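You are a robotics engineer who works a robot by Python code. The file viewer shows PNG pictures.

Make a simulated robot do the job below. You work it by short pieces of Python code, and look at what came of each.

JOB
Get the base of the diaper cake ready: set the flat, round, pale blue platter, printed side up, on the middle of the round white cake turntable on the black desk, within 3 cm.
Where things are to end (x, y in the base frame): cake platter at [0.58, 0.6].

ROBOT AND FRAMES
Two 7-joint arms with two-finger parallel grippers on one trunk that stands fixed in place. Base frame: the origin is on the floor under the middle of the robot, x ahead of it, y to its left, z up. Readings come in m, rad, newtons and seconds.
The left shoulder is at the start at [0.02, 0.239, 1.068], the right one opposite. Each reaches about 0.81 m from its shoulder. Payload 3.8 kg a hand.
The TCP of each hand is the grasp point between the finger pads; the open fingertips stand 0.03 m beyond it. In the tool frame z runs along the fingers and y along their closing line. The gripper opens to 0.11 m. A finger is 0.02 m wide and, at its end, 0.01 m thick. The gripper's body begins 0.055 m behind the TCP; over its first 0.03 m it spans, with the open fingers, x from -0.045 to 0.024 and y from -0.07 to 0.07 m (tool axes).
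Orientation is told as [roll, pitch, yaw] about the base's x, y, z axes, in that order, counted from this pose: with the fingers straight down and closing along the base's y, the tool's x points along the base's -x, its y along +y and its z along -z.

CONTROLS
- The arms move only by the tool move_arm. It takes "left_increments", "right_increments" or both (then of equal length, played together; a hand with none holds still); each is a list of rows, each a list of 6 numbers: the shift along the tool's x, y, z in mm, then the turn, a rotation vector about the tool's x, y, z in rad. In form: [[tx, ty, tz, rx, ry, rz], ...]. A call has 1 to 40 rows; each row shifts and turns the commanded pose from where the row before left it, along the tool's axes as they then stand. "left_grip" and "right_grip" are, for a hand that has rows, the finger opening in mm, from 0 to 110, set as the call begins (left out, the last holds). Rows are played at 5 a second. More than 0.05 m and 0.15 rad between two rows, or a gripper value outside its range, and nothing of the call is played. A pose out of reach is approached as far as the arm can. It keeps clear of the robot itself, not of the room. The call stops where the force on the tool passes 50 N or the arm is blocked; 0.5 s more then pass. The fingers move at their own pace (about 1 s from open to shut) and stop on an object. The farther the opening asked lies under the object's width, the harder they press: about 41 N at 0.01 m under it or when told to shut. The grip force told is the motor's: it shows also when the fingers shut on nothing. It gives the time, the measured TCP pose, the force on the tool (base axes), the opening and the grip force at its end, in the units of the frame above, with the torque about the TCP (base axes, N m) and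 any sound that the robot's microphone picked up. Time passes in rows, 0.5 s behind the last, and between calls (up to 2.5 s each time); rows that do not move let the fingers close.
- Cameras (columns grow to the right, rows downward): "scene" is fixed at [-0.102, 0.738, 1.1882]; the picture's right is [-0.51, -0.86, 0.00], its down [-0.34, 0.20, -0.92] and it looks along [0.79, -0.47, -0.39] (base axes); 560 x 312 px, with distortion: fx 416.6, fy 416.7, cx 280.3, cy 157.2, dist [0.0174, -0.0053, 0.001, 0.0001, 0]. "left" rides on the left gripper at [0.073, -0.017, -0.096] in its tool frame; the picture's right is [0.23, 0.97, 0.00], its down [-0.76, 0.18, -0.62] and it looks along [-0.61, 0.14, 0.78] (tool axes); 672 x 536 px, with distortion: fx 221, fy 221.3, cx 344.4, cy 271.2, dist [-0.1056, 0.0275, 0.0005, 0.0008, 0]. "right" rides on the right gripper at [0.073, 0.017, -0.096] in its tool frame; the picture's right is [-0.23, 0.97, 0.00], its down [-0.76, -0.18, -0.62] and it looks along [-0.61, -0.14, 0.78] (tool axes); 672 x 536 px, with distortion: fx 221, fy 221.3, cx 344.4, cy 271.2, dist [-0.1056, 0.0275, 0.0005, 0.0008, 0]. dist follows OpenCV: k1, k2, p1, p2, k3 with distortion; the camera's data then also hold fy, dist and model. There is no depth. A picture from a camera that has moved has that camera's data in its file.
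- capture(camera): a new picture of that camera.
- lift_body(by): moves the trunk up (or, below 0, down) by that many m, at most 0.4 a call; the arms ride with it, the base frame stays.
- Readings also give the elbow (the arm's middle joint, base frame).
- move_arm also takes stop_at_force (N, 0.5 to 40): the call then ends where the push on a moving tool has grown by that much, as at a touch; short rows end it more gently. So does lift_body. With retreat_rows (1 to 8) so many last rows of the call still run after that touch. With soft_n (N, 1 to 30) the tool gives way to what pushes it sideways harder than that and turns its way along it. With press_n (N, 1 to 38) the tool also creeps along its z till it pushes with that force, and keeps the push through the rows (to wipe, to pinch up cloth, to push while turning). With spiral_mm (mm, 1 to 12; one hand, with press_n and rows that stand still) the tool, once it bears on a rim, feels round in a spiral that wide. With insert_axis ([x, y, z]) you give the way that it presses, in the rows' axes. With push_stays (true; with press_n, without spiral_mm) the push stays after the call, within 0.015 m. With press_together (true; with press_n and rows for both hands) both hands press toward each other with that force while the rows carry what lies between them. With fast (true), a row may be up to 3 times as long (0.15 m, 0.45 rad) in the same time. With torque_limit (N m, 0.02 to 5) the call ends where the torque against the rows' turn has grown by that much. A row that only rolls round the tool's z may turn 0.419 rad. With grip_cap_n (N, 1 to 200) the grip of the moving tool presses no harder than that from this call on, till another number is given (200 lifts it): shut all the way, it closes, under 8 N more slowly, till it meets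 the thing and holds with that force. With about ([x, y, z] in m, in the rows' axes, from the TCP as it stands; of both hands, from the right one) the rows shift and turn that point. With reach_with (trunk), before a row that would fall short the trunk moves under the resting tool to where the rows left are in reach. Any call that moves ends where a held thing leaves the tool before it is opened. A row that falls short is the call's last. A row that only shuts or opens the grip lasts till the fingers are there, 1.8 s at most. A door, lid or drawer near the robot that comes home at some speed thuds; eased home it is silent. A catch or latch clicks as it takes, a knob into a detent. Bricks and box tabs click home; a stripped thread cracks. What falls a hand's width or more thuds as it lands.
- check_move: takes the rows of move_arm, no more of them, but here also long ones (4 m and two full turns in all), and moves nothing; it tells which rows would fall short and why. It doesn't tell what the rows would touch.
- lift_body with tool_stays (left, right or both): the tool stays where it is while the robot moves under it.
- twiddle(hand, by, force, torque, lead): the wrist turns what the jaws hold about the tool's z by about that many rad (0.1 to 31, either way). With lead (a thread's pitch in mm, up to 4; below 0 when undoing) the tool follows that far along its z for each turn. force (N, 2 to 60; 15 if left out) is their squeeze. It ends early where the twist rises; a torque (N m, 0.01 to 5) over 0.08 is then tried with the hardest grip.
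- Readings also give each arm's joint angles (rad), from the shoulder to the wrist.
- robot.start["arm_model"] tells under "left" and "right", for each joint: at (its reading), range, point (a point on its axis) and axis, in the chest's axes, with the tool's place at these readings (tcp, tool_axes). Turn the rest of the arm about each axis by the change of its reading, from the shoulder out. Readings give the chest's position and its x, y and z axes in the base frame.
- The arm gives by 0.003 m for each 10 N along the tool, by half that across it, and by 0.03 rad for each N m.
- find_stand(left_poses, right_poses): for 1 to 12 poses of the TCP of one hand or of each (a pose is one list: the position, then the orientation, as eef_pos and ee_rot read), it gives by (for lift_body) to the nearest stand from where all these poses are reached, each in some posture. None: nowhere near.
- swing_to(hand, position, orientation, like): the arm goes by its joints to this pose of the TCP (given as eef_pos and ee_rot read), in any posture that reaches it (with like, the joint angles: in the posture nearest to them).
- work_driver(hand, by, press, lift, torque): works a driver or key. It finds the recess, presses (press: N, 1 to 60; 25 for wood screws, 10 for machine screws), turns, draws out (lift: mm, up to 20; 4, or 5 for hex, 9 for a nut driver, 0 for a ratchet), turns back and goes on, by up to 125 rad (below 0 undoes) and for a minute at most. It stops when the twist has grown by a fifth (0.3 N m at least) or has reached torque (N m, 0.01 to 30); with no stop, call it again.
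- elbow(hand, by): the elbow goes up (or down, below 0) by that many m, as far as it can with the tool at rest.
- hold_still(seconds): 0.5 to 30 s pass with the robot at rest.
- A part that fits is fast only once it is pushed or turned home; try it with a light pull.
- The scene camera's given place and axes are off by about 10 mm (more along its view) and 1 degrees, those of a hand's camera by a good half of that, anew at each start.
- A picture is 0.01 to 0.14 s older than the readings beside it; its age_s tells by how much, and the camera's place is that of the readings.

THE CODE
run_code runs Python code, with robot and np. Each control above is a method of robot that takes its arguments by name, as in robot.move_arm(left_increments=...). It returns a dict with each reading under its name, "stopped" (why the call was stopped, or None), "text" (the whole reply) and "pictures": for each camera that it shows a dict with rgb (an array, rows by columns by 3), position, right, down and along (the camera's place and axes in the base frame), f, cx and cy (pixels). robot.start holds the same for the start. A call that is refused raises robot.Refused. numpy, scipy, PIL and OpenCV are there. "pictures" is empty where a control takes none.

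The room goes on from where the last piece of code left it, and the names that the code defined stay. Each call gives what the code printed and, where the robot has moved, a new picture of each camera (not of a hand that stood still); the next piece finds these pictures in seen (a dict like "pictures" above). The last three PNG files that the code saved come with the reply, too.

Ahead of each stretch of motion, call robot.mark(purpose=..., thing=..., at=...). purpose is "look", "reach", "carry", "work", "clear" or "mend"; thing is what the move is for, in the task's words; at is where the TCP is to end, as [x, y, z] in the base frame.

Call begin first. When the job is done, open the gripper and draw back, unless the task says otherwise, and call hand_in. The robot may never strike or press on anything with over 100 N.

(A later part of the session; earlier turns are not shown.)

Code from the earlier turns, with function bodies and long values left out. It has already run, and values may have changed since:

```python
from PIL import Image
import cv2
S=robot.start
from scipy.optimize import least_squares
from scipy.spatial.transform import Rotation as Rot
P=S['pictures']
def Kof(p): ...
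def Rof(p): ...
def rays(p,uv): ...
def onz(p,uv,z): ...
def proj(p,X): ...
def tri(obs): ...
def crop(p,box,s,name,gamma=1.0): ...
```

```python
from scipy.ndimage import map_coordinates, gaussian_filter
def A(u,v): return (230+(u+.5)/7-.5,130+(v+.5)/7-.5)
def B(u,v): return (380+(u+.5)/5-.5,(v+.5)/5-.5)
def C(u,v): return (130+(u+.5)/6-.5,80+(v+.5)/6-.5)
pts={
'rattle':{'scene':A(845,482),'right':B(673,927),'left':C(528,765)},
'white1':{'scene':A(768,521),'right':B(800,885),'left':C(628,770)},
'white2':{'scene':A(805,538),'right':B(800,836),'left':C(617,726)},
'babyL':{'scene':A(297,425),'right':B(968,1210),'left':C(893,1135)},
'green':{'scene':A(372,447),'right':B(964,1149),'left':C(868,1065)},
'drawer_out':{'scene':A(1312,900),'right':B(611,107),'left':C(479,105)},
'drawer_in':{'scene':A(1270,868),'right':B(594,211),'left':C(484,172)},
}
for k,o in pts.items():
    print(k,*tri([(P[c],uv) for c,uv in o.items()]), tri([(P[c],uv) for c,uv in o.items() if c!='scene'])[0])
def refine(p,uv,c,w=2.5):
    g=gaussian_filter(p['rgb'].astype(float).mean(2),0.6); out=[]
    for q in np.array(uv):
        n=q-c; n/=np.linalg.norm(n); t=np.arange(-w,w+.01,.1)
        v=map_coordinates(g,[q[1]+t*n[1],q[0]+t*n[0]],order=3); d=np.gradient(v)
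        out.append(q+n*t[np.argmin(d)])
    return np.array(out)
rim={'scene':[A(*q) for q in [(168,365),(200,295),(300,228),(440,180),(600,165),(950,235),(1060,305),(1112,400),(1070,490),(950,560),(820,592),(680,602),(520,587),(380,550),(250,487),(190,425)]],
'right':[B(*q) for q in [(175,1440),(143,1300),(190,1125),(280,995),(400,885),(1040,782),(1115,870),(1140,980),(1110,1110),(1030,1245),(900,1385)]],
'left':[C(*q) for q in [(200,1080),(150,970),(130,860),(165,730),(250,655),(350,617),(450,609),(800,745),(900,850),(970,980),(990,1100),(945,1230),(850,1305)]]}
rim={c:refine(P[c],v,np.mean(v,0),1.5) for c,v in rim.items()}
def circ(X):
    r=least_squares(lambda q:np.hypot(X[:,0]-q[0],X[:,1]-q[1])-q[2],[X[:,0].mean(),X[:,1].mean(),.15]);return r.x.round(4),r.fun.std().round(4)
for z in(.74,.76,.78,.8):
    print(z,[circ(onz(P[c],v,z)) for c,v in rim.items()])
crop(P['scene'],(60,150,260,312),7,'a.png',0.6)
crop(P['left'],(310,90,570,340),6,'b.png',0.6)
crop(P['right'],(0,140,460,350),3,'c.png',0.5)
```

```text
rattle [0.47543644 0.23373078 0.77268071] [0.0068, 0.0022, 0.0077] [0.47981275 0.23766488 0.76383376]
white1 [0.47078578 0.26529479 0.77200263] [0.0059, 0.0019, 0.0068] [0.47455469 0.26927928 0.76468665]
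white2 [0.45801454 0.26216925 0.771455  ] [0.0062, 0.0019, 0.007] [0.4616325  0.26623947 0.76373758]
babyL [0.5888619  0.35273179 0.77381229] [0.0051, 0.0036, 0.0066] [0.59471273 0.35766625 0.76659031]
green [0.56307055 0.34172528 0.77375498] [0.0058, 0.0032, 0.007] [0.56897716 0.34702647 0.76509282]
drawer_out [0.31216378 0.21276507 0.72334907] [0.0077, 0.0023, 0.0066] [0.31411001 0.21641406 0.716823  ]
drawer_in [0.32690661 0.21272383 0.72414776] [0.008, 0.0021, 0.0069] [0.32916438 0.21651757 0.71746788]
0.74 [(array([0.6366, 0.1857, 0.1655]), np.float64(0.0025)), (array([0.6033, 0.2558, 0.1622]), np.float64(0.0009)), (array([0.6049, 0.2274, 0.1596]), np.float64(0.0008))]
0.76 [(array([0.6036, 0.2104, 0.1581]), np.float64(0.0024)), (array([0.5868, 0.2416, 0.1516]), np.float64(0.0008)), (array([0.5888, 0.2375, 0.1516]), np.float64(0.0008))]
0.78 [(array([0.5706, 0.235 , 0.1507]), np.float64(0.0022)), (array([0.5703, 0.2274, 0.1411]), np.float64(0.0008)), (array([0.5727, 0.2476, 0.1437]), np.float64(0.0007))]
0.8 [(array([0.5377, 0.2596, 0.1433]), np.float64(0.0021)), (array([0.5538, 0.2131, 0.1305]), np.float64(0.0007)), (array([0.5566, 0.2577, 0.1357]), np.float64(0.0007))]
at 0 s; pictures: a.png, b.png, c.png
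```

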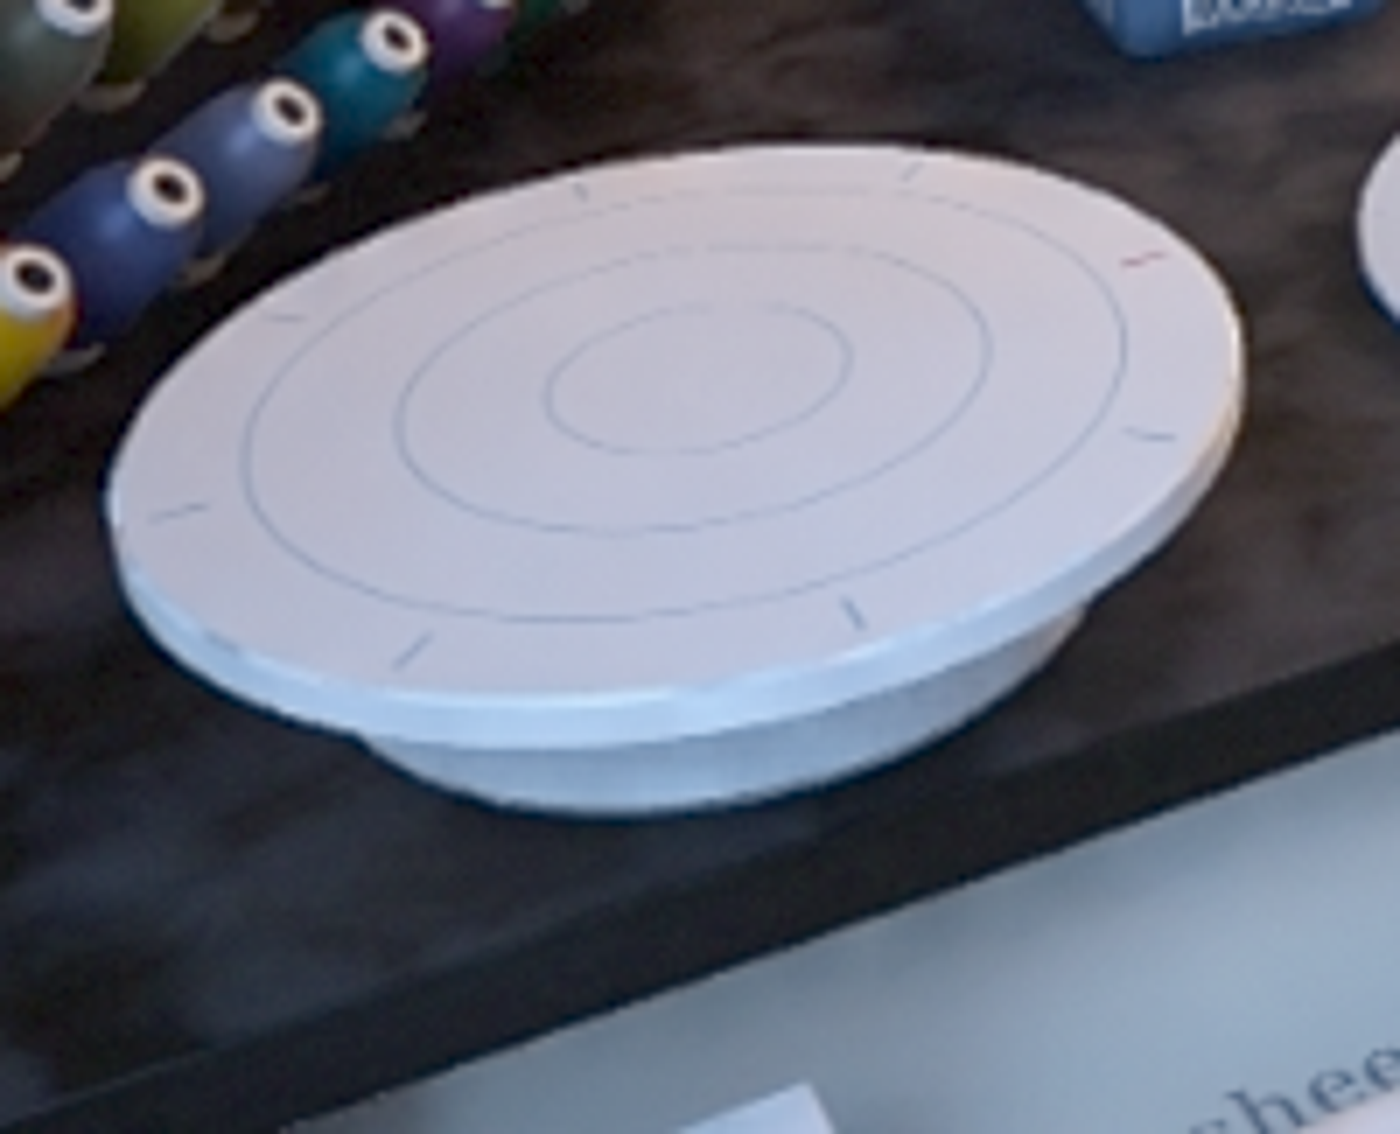

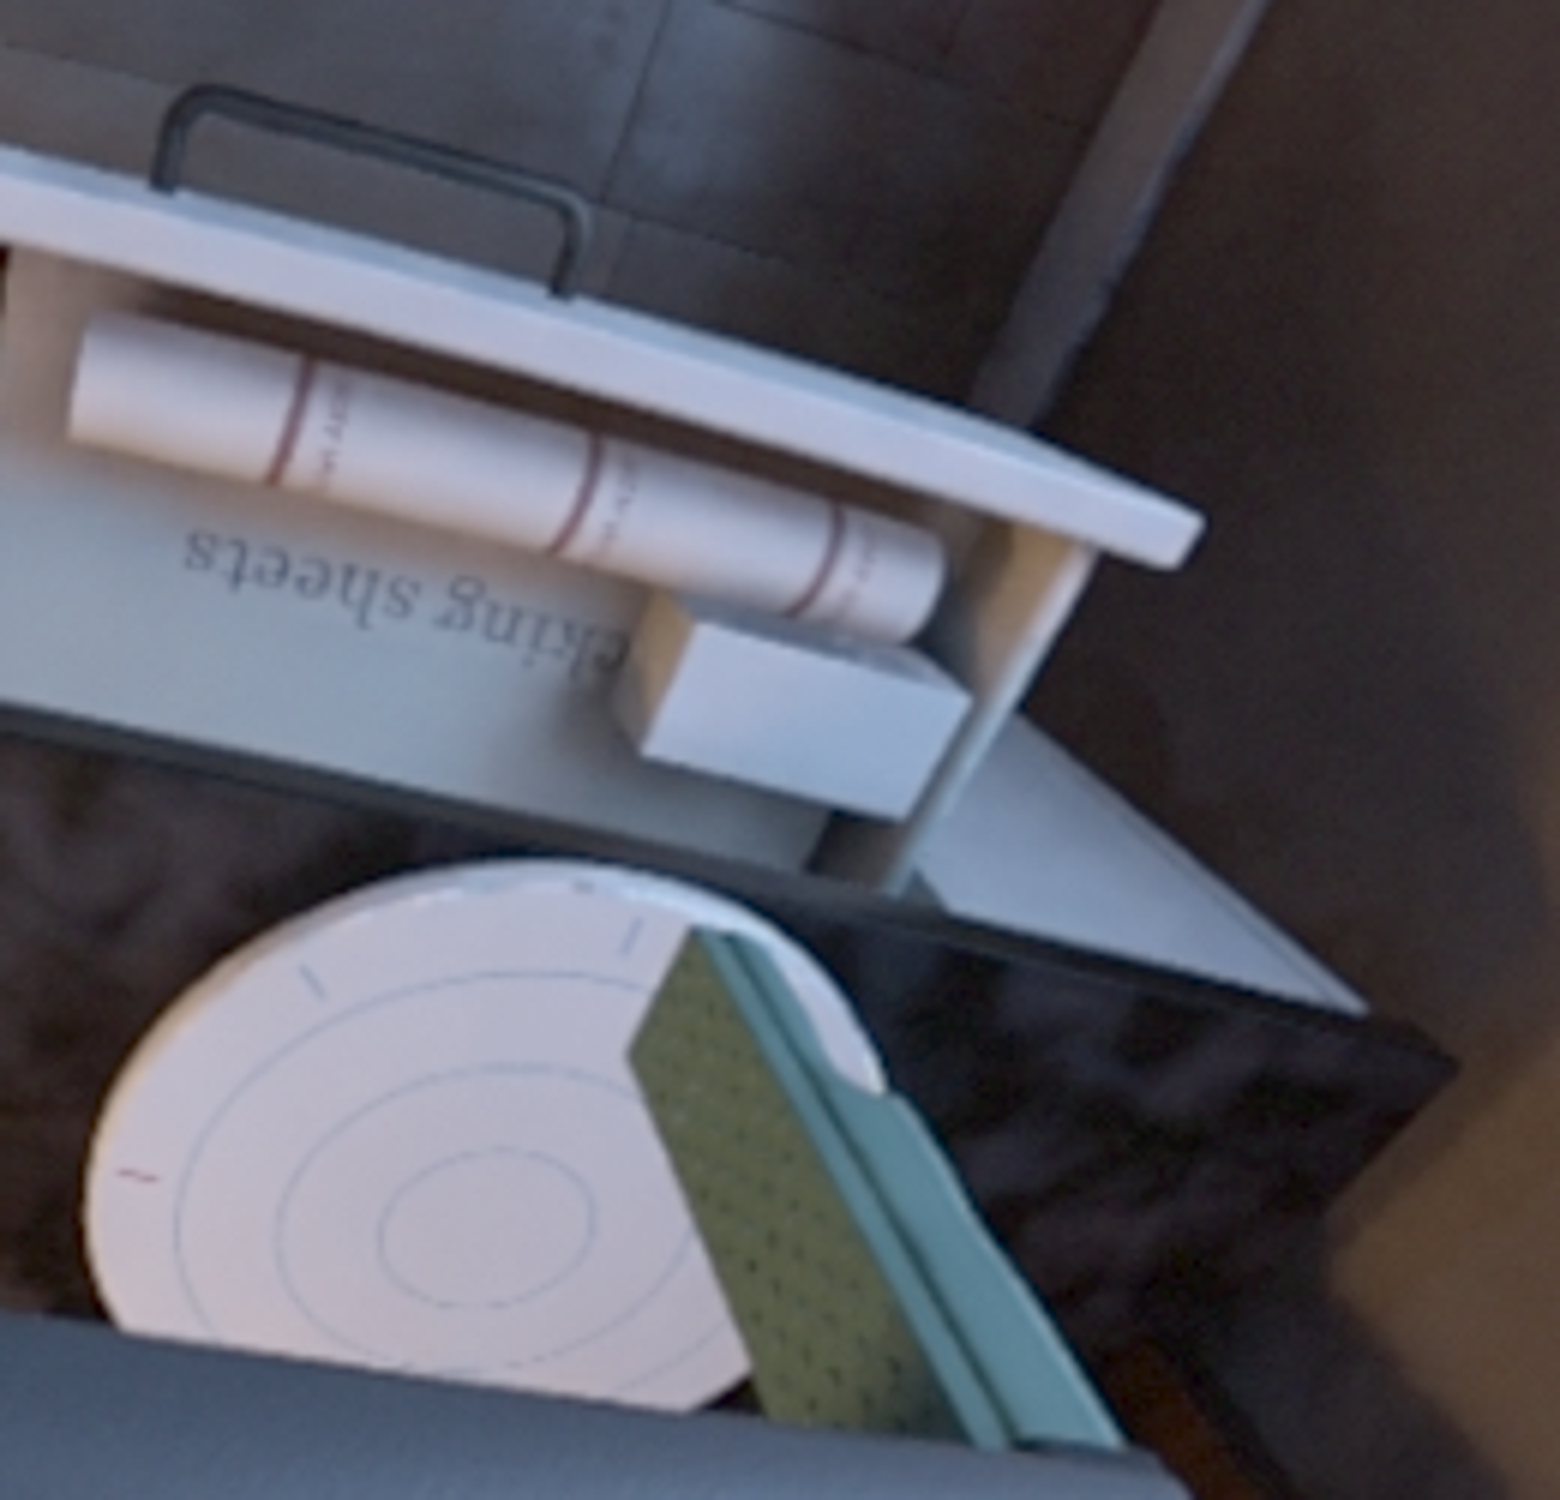

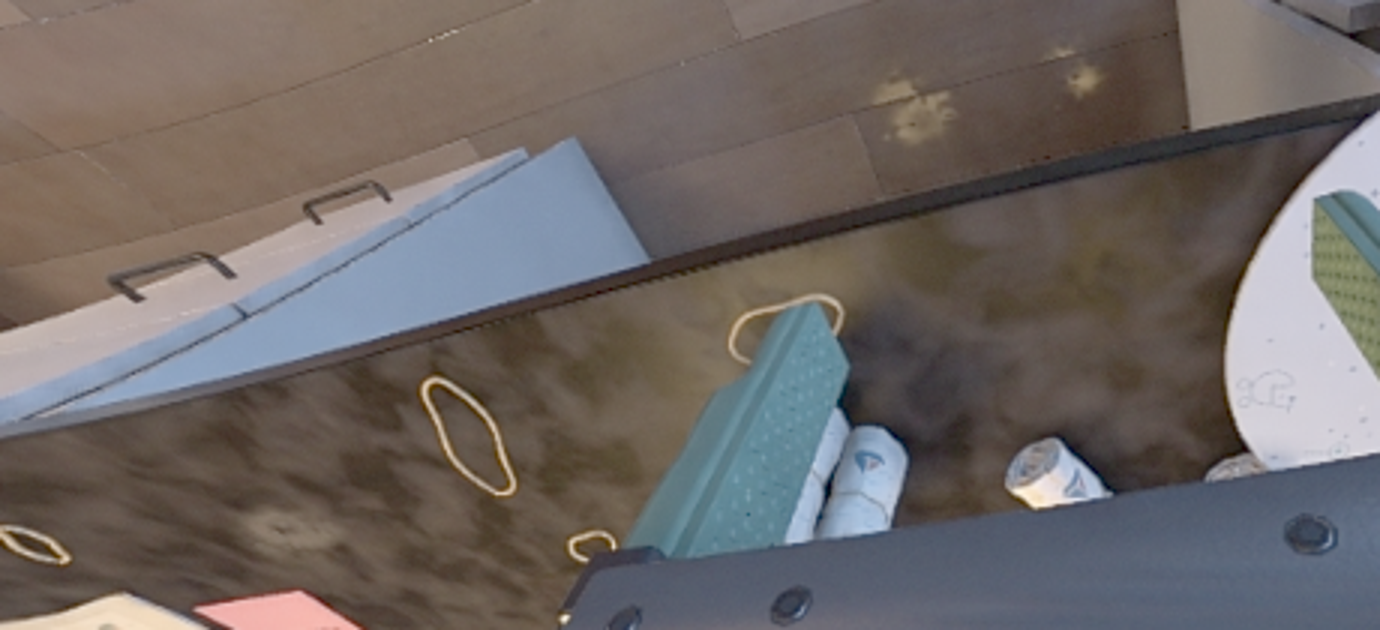

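```python
def D(u,v): return (60+(u+.5)/7-.5,150+(v+.5)/7-.5)
def E(u,v): return (310+(u+.5)/6-.5,90+(v+.5)/6-.5)
def F(u,v): return ((u+.5)/3-.5,140+(v+.5)/3-.5)
tt={'red':{'scene':D(1143,259),'left':E(138,1176)},'t1':{'scene':D(1150,435),'left':E(313,982)},'t2':{'scene':D(853,612),'left':E(632,937)},'ctr':{'scene':D(700,376),'left':E(486,1232)}}
for k,o in tt.items(): print(k,*tri([(P[c],uv) for c,uv in o.items()]))
edge={'scene':[A(0,848),A(275,750),A(470,688),A(1210,437),A(1465,352),D(130,1090)],'right':[B(0,968),B(330,903),B(1100,762),B(1455,667),F(620,290),F(900,215),F(450,334)],'left':[C(0,594),C(240,633),C(900,770),C(1255,843),E(300,793)]}
edgeb={'scene':[A(0,942),A(335,822),A(820,652),A(960,602),A(1465,427),D(400,1088)],'right':[B(85,918),B(420,853),B(1000,737),B(1455,618),F(650,263),F(300,360)],'left':[C(0,562),C(750,692),C(1255,797),E(300,762),E(780,868),E(1200,975)]}
for c in edge:
    print(c,onz(P[c],edge[c],.761).round(3)[:,:2].tolist())
def pert(p,q):
    R=Rot.from_rotvec(q[3:]).as_matrix()@Rof(p); d=dict(p); d['position']=np.array(p['position'])+q[:3]; d['right'],d['down'],d['along']=R.T; return d
R0=np.diag([-1.,1,-1])
def Rtool(rpy): return Rot.from_euler('xyz',rpy).as_matrix()@R0
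def toolpt(r,h,v): return np.array(r[h+'_eef_pos'])+np.array(v)@Rtool(r[h+'_ee_rot']).T
tips=[[.01,.055,.03],[-.01,.055,.03],[.01,-.055,.03],[-.01,-.055,.03]]
for h in('left','right'):
    print(h,proj(P[h],toolpt(S,h,tips)).round(1).tolist(),proj(P['scene'],toolpt(S,h,tips)).round(1).tolist())
print('obs left',E(693,928),E(628,1053),C(779,778),C(779,935))
print('obs right',B(289,1028),B(287,1162),F(818,303),F(850,370))
crop(P['scene'],(230,60,500,140),6,'a.png',0.6)
```

```text
red [0.56055251 0.47173176 0.82982744] [0.0014, 0.0014]
t1 [0.47910649 0.50582037 0.82653441] [0.0017, 0.0017]
t2 [0.44586646 0.59080384 0.82365835] [0.001, 0.001]
ctr [0.56332681 0.59068745 0.82611293] [0.0005, 0.0005]
scene [[0.456, 0.508], [0.458, 0.429], [0.457, 0.37], [0.46, 0.092], [0.46, -0.026], [0.447, 0.746]]
right [[0.456, 0.06], [0.456, 0.146], [0.459, 0.338], [0.458, 0.399], [0.458, -0.205], [0.456, -0.051], [0.457, -0.321]]
left [[0.459, 0.08], [0.457, 0.152], [0.46, 0.351], [0.46, 0.461], [0.455, 0.5]]
left [[427.5, 247.1], [415.1, 269.8], [259.5, 211.6], [259.3, 239.6]] [[259.9, 126.8], [252.8, 122.6], [329.3, 113.9], [320.9, 110.3]]
right [[427.0, 209.9], [427.3, 237.8], [260.4, 245.1], [272.6, 267.9]] [[436.1, 127.3], [428.1, 124.5], [472.2, 118.5], [463.9, 116.0]]
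obs left (425.0833333333333, 244.25) (414.25, 265.08333333333337) (259.41666666666663, 209.25) (259.41666666666663, 235.41666666666666)
obs right (437.4, 205.2) (437.0, 232.0) (272.3333333333333, 240.66666666666669) (283.0, 263.0)
at 0 s; pictures: a.png
```

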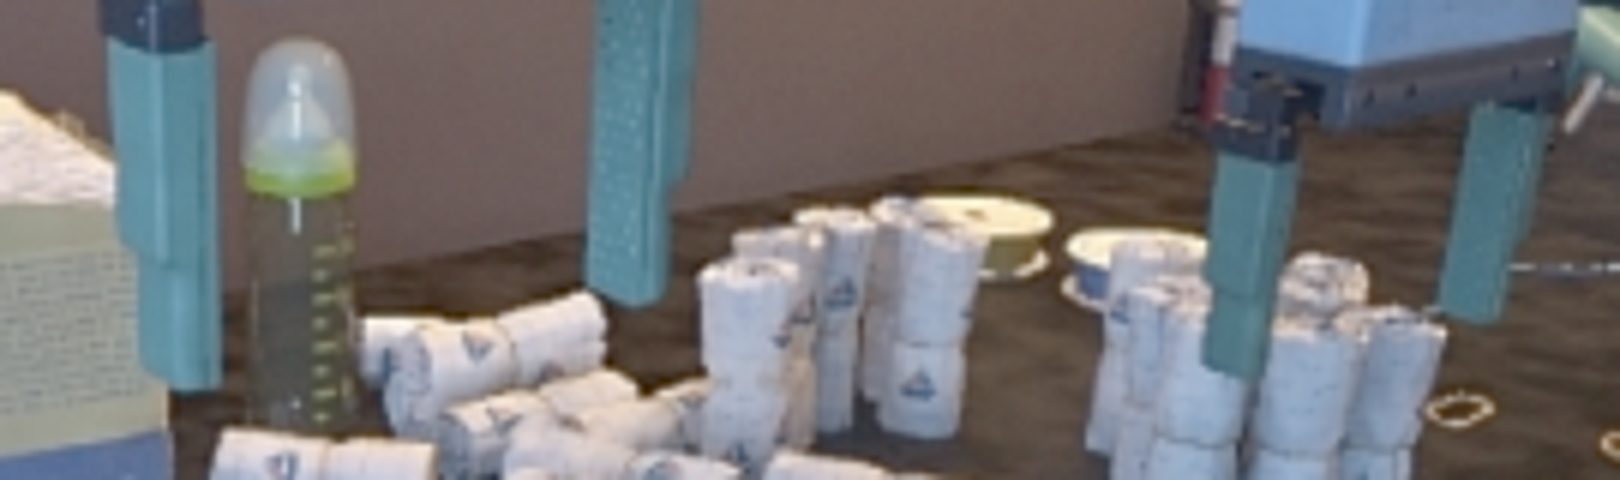

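```python
cams=['scene','left','right']
def G(u,v): return (230+(u+.5)/6-.5,60+(v+.5)/6-.5)
known=[('left',toolpt(S,'left',tips),[E(693,928),E(628,1053),C(779,778),C(779,935)]),
('right',toolpt(S,'right',tips),[B(289,1028),B(287,1162),F(818,303),F(850,370)]),
('scene',toolpt(S,'left',tips[2:]),[G(640,305),G(585,288)]),('scene',toolpt(S,'right',tips[2:]),[G(1485,324),G(1438,310)]),
('scene',toolpt(S,'left',tips[:1]),[G(220,386)]),('scene',toolpt(S,'right',tips[:1]),[G(1262,378)])]
allp={**pts,**tt}; names=list(allp)
X0=np.array([tri([(P[c],uv) for c,uv in allp[k].items()])[0] for k in names])
def res(x,useT=True):
    Q={c:pert(P[c],x[6*i:6*i+6]) for i,c in enumerate(cams)}
    pcx,pcy,pz,pr,ex,eb,th,sl=x[18:26]; X=x[26:].reshape(-1,3); r=[]
    r+=list(x[0:3]/.010)+list(x[3:6]/.015)
    for i in(1,2): r+=list(x[6*i:6*i+3]/.004)+list(x[6*i+3:6*i+6]/.008)
    for c,W,uv in known: r+=list(((proj(Q[c],W)-np.array(uv))/(1 if c=='scene' else 1.5)).ravel())
    for k,Xk in zip(names,X):
        for c,uv in allp[k].items(): r+=list((proj(Q[c],Xk)[0]-uv)/.6)
        if k in('rattle','white1','white2','babyL','green'): r.append((Xk[2]-pz)/.0005)
        if k in('red','t1','t2'): r.append((Xk[2]-X[names.index('ctr')][2])/.0005)
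    for c in cams:
        W=onz(Q[c],rim[c],pz); r+=list((np.hypot(W[:,0]-pcx,W[:,1]-pcy)-pr)/(.003 if c=='scene' else .0012))
        W=onz(Q[c],edge[c],pz-th); r+=list((W[:,0]-ex-sl*(W[:,1]-.24))/.002)
        W=onz(Q[c],edgeb[c],eb); r+=list((W[:,0]-ex-sl*(W[:,1]-.24))/.002)
    r.append((th-.004)/.002); r.append(sl/.03)
    return np.array(r)
x0=np.r_[np.zeros(18),.585,.24,.763,.15,.458,.73,.004,0,X0.ravel()]
sol=least_squares(res,x0,loss='soft_l1'); x=sol.x
cov=np.linalg.inv(sol.jac.T@sol.jac); sd=np.sqrt(np.diag(cov))
print(x[:18].reshape(3,6).round(4)); print(x[18:26].round(4),sd[18:26].round(4)); 
for k,v in zip(names,x[26:].reshape(-1,3)): print(k,v.round(4))
print(np.abs(sol.fun).max(),sol.fun.std())
Q={c:pert(P[c],x[6*i:6*i+6]) for i,c in enumerate(cams)}
zt=x[26:].reshape(-1,3)[-1,2]
print('tt rim',circ(onz(Q['scene'],[D(*q) for q in[(108,495),(200,355),(400,228),(600,168),(850,143),(1100,190),(1235,330),(1150,510),(900,642),(600,698),(300,675)]],zt)))
zd=x[26:].reshape(-1,3)[5,2]
print('drawer front', onz(Q['left'],[E(1203,518),E(1175,570),C(479,105),C(484,172)],zd))
print('side wall top',tri([(Q['scene'],A(1172,910)),(Q['left'],C(575,195))]),tri([(Q['right'],B(665,200)),(Q['left'],C(575,195))]))
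for z in(.69,.70,.71): print(z,onz(Q['scene'],[A(1172,910),A(830,655)],z).round(3).tolist(),onz(Q['left'],[C(573,195),C(592,620)],z).round(3).tolist(),onz(Q['right'],[B(655,205),B(585,700)],z).round(3).tolist())
print('Tulle T',tri([(Q['scene'],A(690,1045)),(Q['left'],C(942,508)),(Q['right'],B(838,521))]))
```

```text
[[ 0.0023  0.0056  0.0047  0.011   0.0114  0.0038]
 [ 0.0012  0.0015  0.0044 -0.002   0.0073 -0.0071]
 [ 0.0008 -0.007   0.0045 -0.0016  0.0065 -0.0032]]
[5.870e-01 2.349e-01 7.611e-01 1.521e-01 4.609e-01 7.225e-01 9.800e-03
 7.000e-04] [0.002  0.001  0.0016 0.0006 0.0016 0.0022 0.0014 0.0036]
rattle [0.4811 0.2336 0.7612]
white1 [0.476  0.2662 0.7613]
white2 [0.4628 0.2629 0.7612]
babyL [0.598  0.3555 0.7614]
green [0.5722 0.3443 0.7615]
drawer_out [0.312  0.2128 0.7141]
drawer_in [0.3272 0.2128 0.7146]
red [0.5795 0.4745 0.8118]
t1 [0.4913 0.5109 0.8118]
t2 [0.4548 0.599  0.8119]
ctr [0.5787 0.5987 0.8118]
3.039285751096308 0.6216046687150687
tt rim (array([0.5778, 0.5981, 0.1383]), np.float64(0.0012))
drawer front [[0.31048089 0.76951687 0.71409113]
 [0.32767695 0.77079851 0.71409113]
 [0.31154218 0.21319376 0.71409113]
 [0.32715895 0.21294076 0.71409113]]
side wall top (array([0.33037441, 0.23921021, 0.71015828]), [0.0032, 0.0032]) (array([0.32891137, 0.23379741, 0.7045429 ]), [0.0003, 0.0003])
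0.69 [[0.349, 0.222, 0.69], [0.496, 0.221, 0.69]] [[0.331, 0.227, 0.69], [0.459, 0.225, 0.69]] [[0.328, 0.24, 0.69], [0.436, 0.242, 0.69]]
0.7 [[0.34, 0.232, 0.7], [0.485, 0.232, 0.7]] [[0.33, 0.231, 0.7], [0.455, 0.23, 0.7]] [[0.329, 0.234, 0.7], [0.434, 0.236, 0.7]]
0.71 [[0.332, 0.242, 0.71], [0.473, 0.242, 0.71]] [[0.329, 0.236, 0.71], [0.451, 0.234, 0.71]] [[0.329, 0.229, 0.71], [0.431, 0.23, 0.71]]
Tulle T (array([0.40967801, 0.33598036, 0.64939326]), [0.0015, 0.0016, 0.0003])
at 0 s; pictures: none, as the robot has not moved
```

```python
def cap(c,n=6):
    L=[robot.capture(camera=c)['pictures'][c] for _ in range(n)]
    p=dict(L[-1]); p['rgb']=np.mean([l['rgb'] for l in L],0).round().astype(np.uint8); return p
AV={c:cap(c) for c in cams}
crop(AV['scene'],(245,165,400,230),10,'a.png',0.45)
crop(AV['right'],(400,135,620,300),7,'b.png',0.45)
crop(AV['scene'],(430,110,560,180),10,'c.png',0.55)
print(tri([(Q['scene'],(1535/3-.33,417/3-.33)),(Q['right'],F(468,434))]))
print(tri([(Q['scene'],(1420/3-.33,385/3-.33)),(Q['right'],F(592,546))]))
print(tri([(Q['scene'],(1383/3-.33,483/3-.33)),(Q['right'],F(786,330))]))
```

```text
(array([ 0.52525566, -0.38777986,  0.75669947]), [0.0, 0.0])
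(array([ 0.6434666 , -0.37936179,  0.75411372]), [0.0004, 0.0004])
(array([ 0.50619755, -0.14688517,  0.75131025]), [0.0005, 0.0005])
at 0 s; pictures: a.png, b.png, c.png
```

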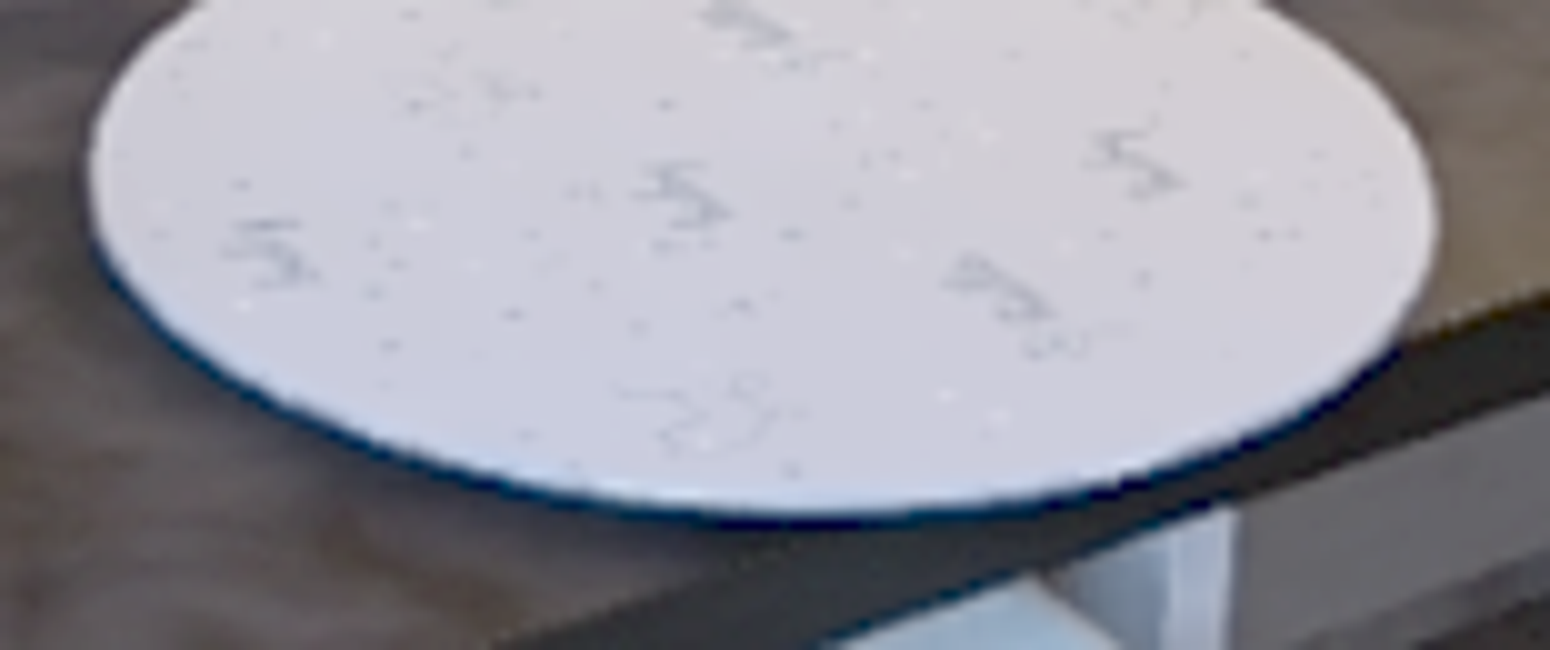

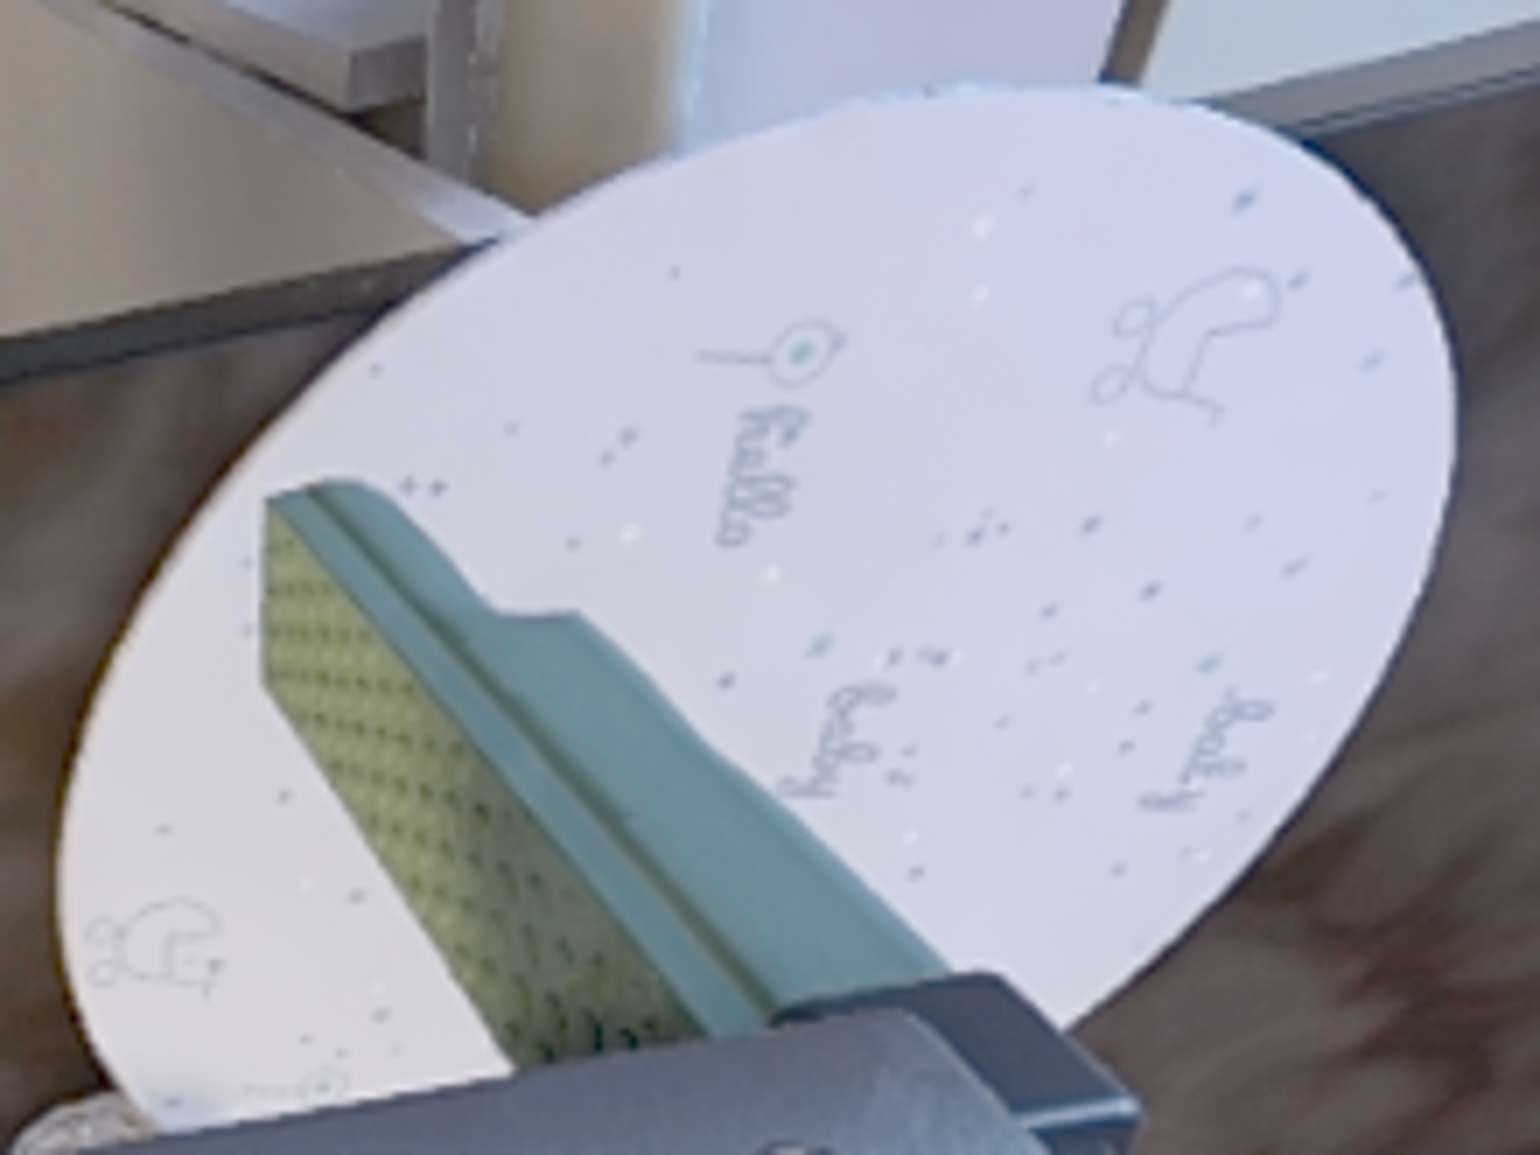

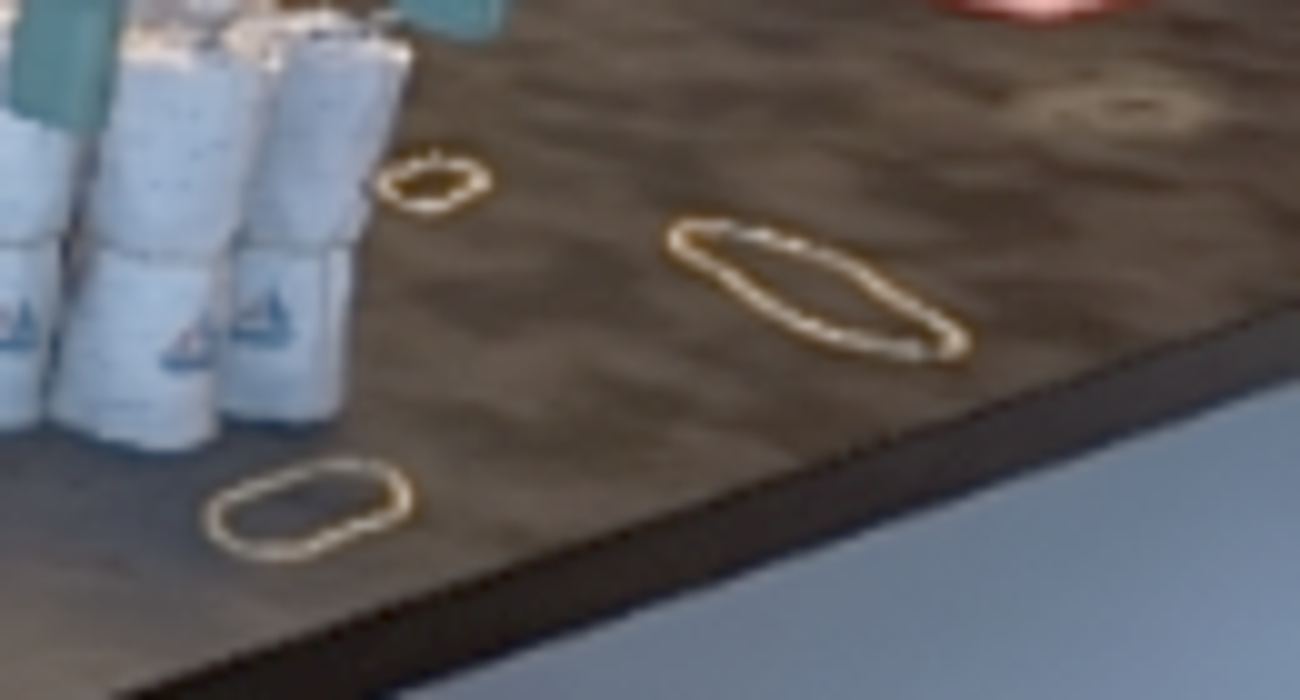

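```python
from scipy.spatial.transform import Slerp
AM=S['arm_model']
def fk(q,h='left',chest=np.array([0.0008,0,1.0674])):
    m=AM[h];R=np.eye(3);t=np.zeros(3);J=[]
    for i in range(7):
        p=np.array(m['point'][i]);a=np.array(m['axis'][i]);a=a/np.linalg.norm(a)
        J.append(R@p+t+chest)
        Ri=Rot.from_rotvec(a*(q[i]-m['at'][i])).as_matrix()
        t=R@(p-Ri@p)+t;R=R@Ri
    return R@np.array(m['tcp'])+t+chest,R@np.array(m['tool_axes']).T,np.array(J)
def Rside(psi,up,pitch=0):
    z=np.array([np.cos(psi)*np.cos(pitch),np.sin(psi)*np.cos(pitch),-np.sin(pitch)]);x=up*np.array([-np.sin(psi),np.cos(psi),0]);return np.stack([x,np.cross(z,x),z],1)
def rpy(R): return Rot.from_matrix(R@R0.T).as_euler('xyz')
def rows_from(poses):
    out=[]
    for (p0,Ra),(p1,Rb) in zip(poses[:-1],poses[1:]):
        out.append([float(v) for v in np.r_[Ra.T@(p1-p0)*1000,Rot.from_matrix(Ra.T@Rb).as_rotvec()]])
    return out
lo,hi=np.array(AM['left']['range']).T
def ik(p,R,q0):
    def f(q):
        a,b,_=fk(q);return np.r_[(a-p)*10,Rot.from_matrix(b.T@R).as_rotvec()*3,(q-q0)*.02]
    s=least_squares(f,np.clip(q0,lo+.031,hi-.031),bounds=(lo+.03,hi-.03));return s.x,np.linalg.norm(s.fun[:6])
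def bez(cp,t):
    cp=[np.array(c,float) for c in cp]
    while len(cp)>1: cp=[a*(1-t)+b*t for a,b in zip(cp[:-1],cp[1:])]
    return cp[0]
def ease(t): t=np.clip(t,0,1); return t*t*(3-2*t)
p0=np.array(S['left_eef_pos']);Rs=Rtool(S['left_ee_rot'])
print('box corners',onz(Q['scene'],[(668/3,474/3),(773/3,455/3)],.75).round(3).tolist(),'roll',onz(Q['scene'],[(945/3,440/3),(1055/3,452/3),(800/3,418/3),(905/3,422/3)],.77).round(3).tolist(),'rack',onz(Q['scene'],[(110/3,655/3),(470/3,420/3)],.75).round(3).tolist())
for up in(1,-1):
  for deg in(25,35):
    psi=np.radians(deg);Rg=Rside(psi,up);tip=np.array([.452,.222,.759]);pg=tip-.03*Rg[:,2];pp=pg-.06*Rg[:,2]
    sl=Slerp([0,1],Rot.from_matrix([Rs,Rg]));N=28
    poses=[(bez([p0,[.38,.28,1.0],pp+[0,0.02,.12],pp],i/N),sl(min(1,i/N/.8)).as_matrix()) for i in range(N+1)]
    q=np.array(S['left_joint angles']);mx=0
    for p,R in poses: q,e=ik(p,R,q);mx=max(mx,e)
    print(up,deg,q.round(2),round(mx,4),fk(q)[2][[3,5]].round(3).tolist())
    print(robot.check_move(left_increments=rows_from(poses+[(pg,Rg),(pg+[0,0,.09],Rg),(pg+[-.015,.365,.09],Rg),(pg+[-.015,.365,.06],Rg)]))['text'])
```

```text
box corners [[0.838, 0.368, 0.75], [0.828, 0.27, 0.75]] roll [[0.737, 0.144, 0.77], [0.666, 0.079, 0.77], [0.851, 0.229, 0.77], [0.792, 0.151, 0.77]] rack [[0.756, 0.8, 0.75], [1.056, 0.481, 0.75]]
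1 25 [-1.12  2.54  0.34  2.48  0.02 -1.74  1.02] 1.8361 [[0.277, 0.414, 1.16], [0.235, 0.234, 0.925]]
left hand would fall short: row 16, 17, 18, 19, 20, 21, 22, 23, 24, 25, 26, 27, 28, 29, 30, 31 (row 16: joint 1, 2, 4 at its end (1 is at the shoulder); short by 0.014 m and 0.087 rad; another posture of the arm reaches the last pose; with reach_with the robot looks for a place from which the rows are in reach)
1 35 [-1.12  2.54  0.46  2.48  0.24 -1.8   1.02] 2.0408 [[0.278, 0.412, 1.162], [0.243, 0.213, 0.941]]
left hand would fall short: row 15, 16, 17, 18, 19, 20, 21, 22, 23, 24, 25, 26, 27, 28, 29, 30, 31, 32 (row 15: joint 1, 2, 6 at its end (1 is at the shoulder); short by 0.012 m and 0.052 rad; another posture of the arm reaches the last pose; with reach_with the robot looks for a place from which the rows are in reach)
-1 25 [-0.34  0.08 -0.52  2.03 -1.57 -0.94  2.97] 2.0965 [[-0.062, 0.249, 0.755], [0.199, 0.104, 0.763]]
left hand would fall short: row 10, 11, 12, 13, 14, 15, 16, 17, 18, 19, 20, 21, 22, 23, 24, 25, 26, 27, 28, 29, 30, 31 (row 10: joint 4 at its end (1 is at the shoulder); short by 0.008 m and 0.052 rad; another posture of the arm reaches the last pose; with reach_with the robot looks for a place from which the rows are in reach)
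-1 35 [-0.18  0.07 -0.66  1.91 -1.57 -1.27  2.97] 2.9887 [[-0.013, 0.244, 0.746], [0.223, 0.061, 0.762]]
left hand would fall short: row 10, 11, 12, 13, 14, 15, 16, 17, 18, 19, 20, 21, 22, 23, 24, 25, 26, 27, 28, 29, 30, 31 (row 10: joint 4 at its end (1 is at the shoulder); short by 0.016 m and 0.105 rad; another posture of the arm reaches the last pose; with reach_with the robot looks for a place from which the rows are in reach)
at 0 s; pictures: scene
```

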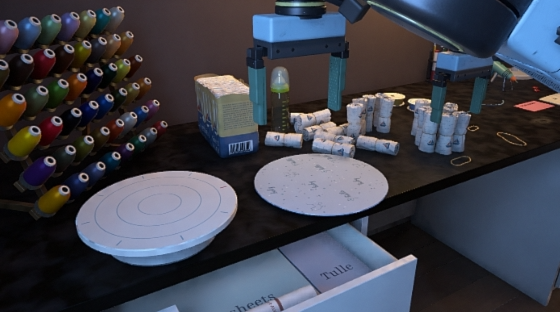

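```python
rng=np.random.default_rng(0)
qs=np.array(S['left_joint angles'])
def ik2(p,R,q0,chest=np.array([0.0008,0,1.0674]),w=.002):
    def f(q):
        a,b,_=fk(q,chest=chest);return np.r_[(a-p)*10,Rot.from_matrix(b.T@R).as_rotvec()*3,(q-q0)*w]
    s=least_squares(f,np.clip(q0,lo+.031,hi-.031),bounds=(lo+.03,hi-.03),max_nfev=40);return s.x,np.linalg.norm(s.fun[:6])
for up in(1,-1):
    psi=np.radians(30);Rg=Rside(psi,up);tip=np.array([.452,.222,.759]);pg=tip-.03*Rg[:,2]
    L=[]
    for i in range(40):
        q,e=ik2(pg,Rg,rng.uniform(lo,hi))
        if e<.01:L.append(q)
    L.sort(key=lambda q:(np.sign(q[5]),q[1]))
    print('up',up)
    for q in L: print(q.round(2),'elbow',fk(q)[2][3].round(2),'margin',np.minimum(q-lo,hi-q).min().round(2),'d',np.abs(q-qs).max().round(2))
```

```text
up 1
[-0.29 -0.37 -0.11  1.89 -1.87 -0.51 -0.1 ] elbow [-0.04  0.12  0.77] margin 0.03 d 3.9
[-0.29 -0.37 -0.11  1.89 -1.87 -0.51 -0.1 ] elbow [-0.04  0.12  0.77] margin 0.03 d 3.9
[-0.29 -0.37 -0.11  1.89 -1.87 -0.51 -0.1 ] elbow [-0.04  0.12  0.77] margin 0.03 d 3.9
[-0.27 -0.27 -0.19  1.89 -1.76 -0.62 -0.15] elbow [-0.04  0.15  0.76] margin 0.13 d 3.78
[-0.27 -0.25 -0.2   1.89 -1.74 -0.64 -0.15] elbow [-0.03  0.15  0.76] margin 0.15 d 3.77
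[-0.19 -0.   -0.4   1.89 -1.54 -0.92 -0.18] elbow [-0.01  0.23  0.75] margin 0.4 d 3.56
[-0.15  0.08 -0.48  1.89 -1.48 -1.02 -0.17] elbow [-0.    0.25  0.74] margin 0.49 d 3.5
[ 0.22  0.47 -1.02  1.89 -1.14 -1.57 -0.02] elbow [0.1  0.36 0.78] margin 0.44 d 3.16
[ 0.46  0.56 -1.32  1.89 -0.97 -1.78  0.1 ] elbow [0.16 0.39 0.81] margin 0.23 d 2.99
[ 0.75  0.58 -1.68  1.89 -0.74 -1.98  0.28] elbow [0.21 0.39 0.86] margin 0.03 d 2.77
[ 0.75  0.58 -1.68  1.89 -0.74 -1.98  0.28] elbow [0.21 0.39 0.86] margin 0.03 d 2.77
[ 0.6   0.58 -1.5   1.89 -0.86 -1.88  0.18] elbow [0.18 0.39 0.83] margin 0.12 d 2.89
[-0.14  0.1  -0.5   1.89  1.68  1.04  2.97] elbow [0.   0.26 0.74] margin 0.03 d 2.67
[-0.14  0.1  -0.5   1.89  1.68  1.04  2.97] elbow [0.   0.26 0.74] margin 0.03 d 2.67
[ 0.7   0.58 -1.62  1.89  2.36  1.95 -2.89] elbow [0.2  0.39 0.85] margin 0.06 d 3.58
up -1
[-0.22 -0.08 -0.34  1.89 -1.6  -0.83  2.96] elbow [-0.02  0.2   0.75] margin 0.04 d 3.62
[-0.22 -0.07 -0.34  1.89 -1.59 -0.84  2.96] elbow [-0.02  0.21  0.75] margin 0.04 d 3.62
[-0.19  0.01 -0.42  1.89 -1.53 -0.94  2.96] elbow [-0.01  0.23  0.75] margin 0.04 d 3.55
[-0.17  0.05 -0.45  1.89 -1.5  -0.97  2.96] elbow [-0.01  0.24  0.74] margin 0.04 d 3.53
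[-0.16  0.06 -0.46  1.89 -1.49 -0.99  2.97] elbow [-0.01  0.24  0.74] margin 0.04 d 3.52
[-0.15  0.09 -0.49  1.89 -1.47 -1.03  2.97] elbow [-0.    0.25  0.74] margin 0.03 d 3.5
[-0.14  0.11 -0.5   1.89 -1.46 -1.05  2.97] elbow [0.   0.26 0.74] margin 0.03 d 3.49
[-0.14  0.11 -0.5   1.89 -1.46 -1.05  2.97] elbow [0.   0.26 0.74] margin 0.03 d 3.49
[ 0.75  0.58 -1.68  1.89 -0.74 -1.98 -2.86] elbow [0.21 0.39 0.86] margin 0.03 d 3.23
[ 0.75  0.58 -1.68  1.89 -0.74 -1.98 -2.86] elbow [0.21 0.39 0.86] margin 0.03 d 3.23
[ 0.75  0.58 -1.68  1.89 -0.74 -1.98 -2.86] elbow [0.21 0.39 0.86] margin 0.03 d 3.23
[ 0.75  0.58 -1.68  1.89 -0.74 -1.98 -2.86] elbow [0.21 0.39 0.86] margin 0.03 d 3.23
[ 0.58  0.58 -1.47  1.89 -0.88 -1.87 -2.97] elbow [0.18 0.39 0.83] margin 0.03 d 3.34
[ 0.58  0.58 -1.47  1.89 -0.88 -1.87 -2.97] elbow [0.18 0.39 0.83] margin 0.03 d 3.34
[-0.29 -0.37 -0.11  1.89  1.27  0.51 -0.1 ] elbow [-0.04  0.12  0.77] margin 0.03 d 2.37
[-0.29 -0.37 -0.11  1.89  1.27  0.51 -0.1 ] elbow [-0.04  0.12  0.77] margin 0.03 d 2.37
[-0.29 -0.37 -0.11  1.89  1.27  0.51 -0.1 ] elbow [-0.04  0.12  0.77] margin 0.03 d 2.37
[-0.29 -0.37 -0.11  1.89  1.27  0.51 -0.1 ] elbow [-0.04  0.12  0.77] margin 0.03 d 2.37
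[-0.29 -0.37 -0.11  1.89  1.27  0.51 -0.1 ] elbow [-0.04  0.12  0.77] margin 0.03 d 2.37
[-0.28 -0.32 -0.15  1.89  1.33  0.56 -0.13] elbow [-0.04  0.13  0.77] margin 0.08 d 2.32
[-0.28 -0.31 -0.16  1.89  1.33  0.57 -0.13] elbow [-0.04  0.13  0.77] margin 0.09 d 2.31
[-0.27 -0.24 -0.21  1.89  1.41  0.65 -0.16] elbow [-0.03  0.16  0.76] margin 0.16 d 2.28
[-0.07  0.21 -0.62  1.89  1.76  1.18 -0.15] elbow [0.02 0.29 0.75] margin 0.62 d 2.81
[ 0.02  0.32 -0.75  1.89  1.84  1.32 -0.11] elbow [0.05 0.32 0.76] margin 0.62 d 2.95
[ 0.02  0.32 -0.75  1.89  1.85  1.33 -0.11] elbow [0.05 0.32 0.76] margin 0.62 d 2.96
[ 0.29  0.51 -1.11  1.89  2.05  1.63  0.01] elbow [0.12 0.37 0.79] margin 0.37 d 3.26
[ 0.33  0.52 -1.16  1.89  2.08  1.67  0.03] elbow [0.13 0.38 0.79] margin 0.34 d 3.3
[ 0.62  0.58 -1.52  1.89  2.29  1.89  0.19] elbow [0.19 0.39 0.84] margin 0.11 d 3.52
at 0 s; pictures: none, as the robot has not moved
```

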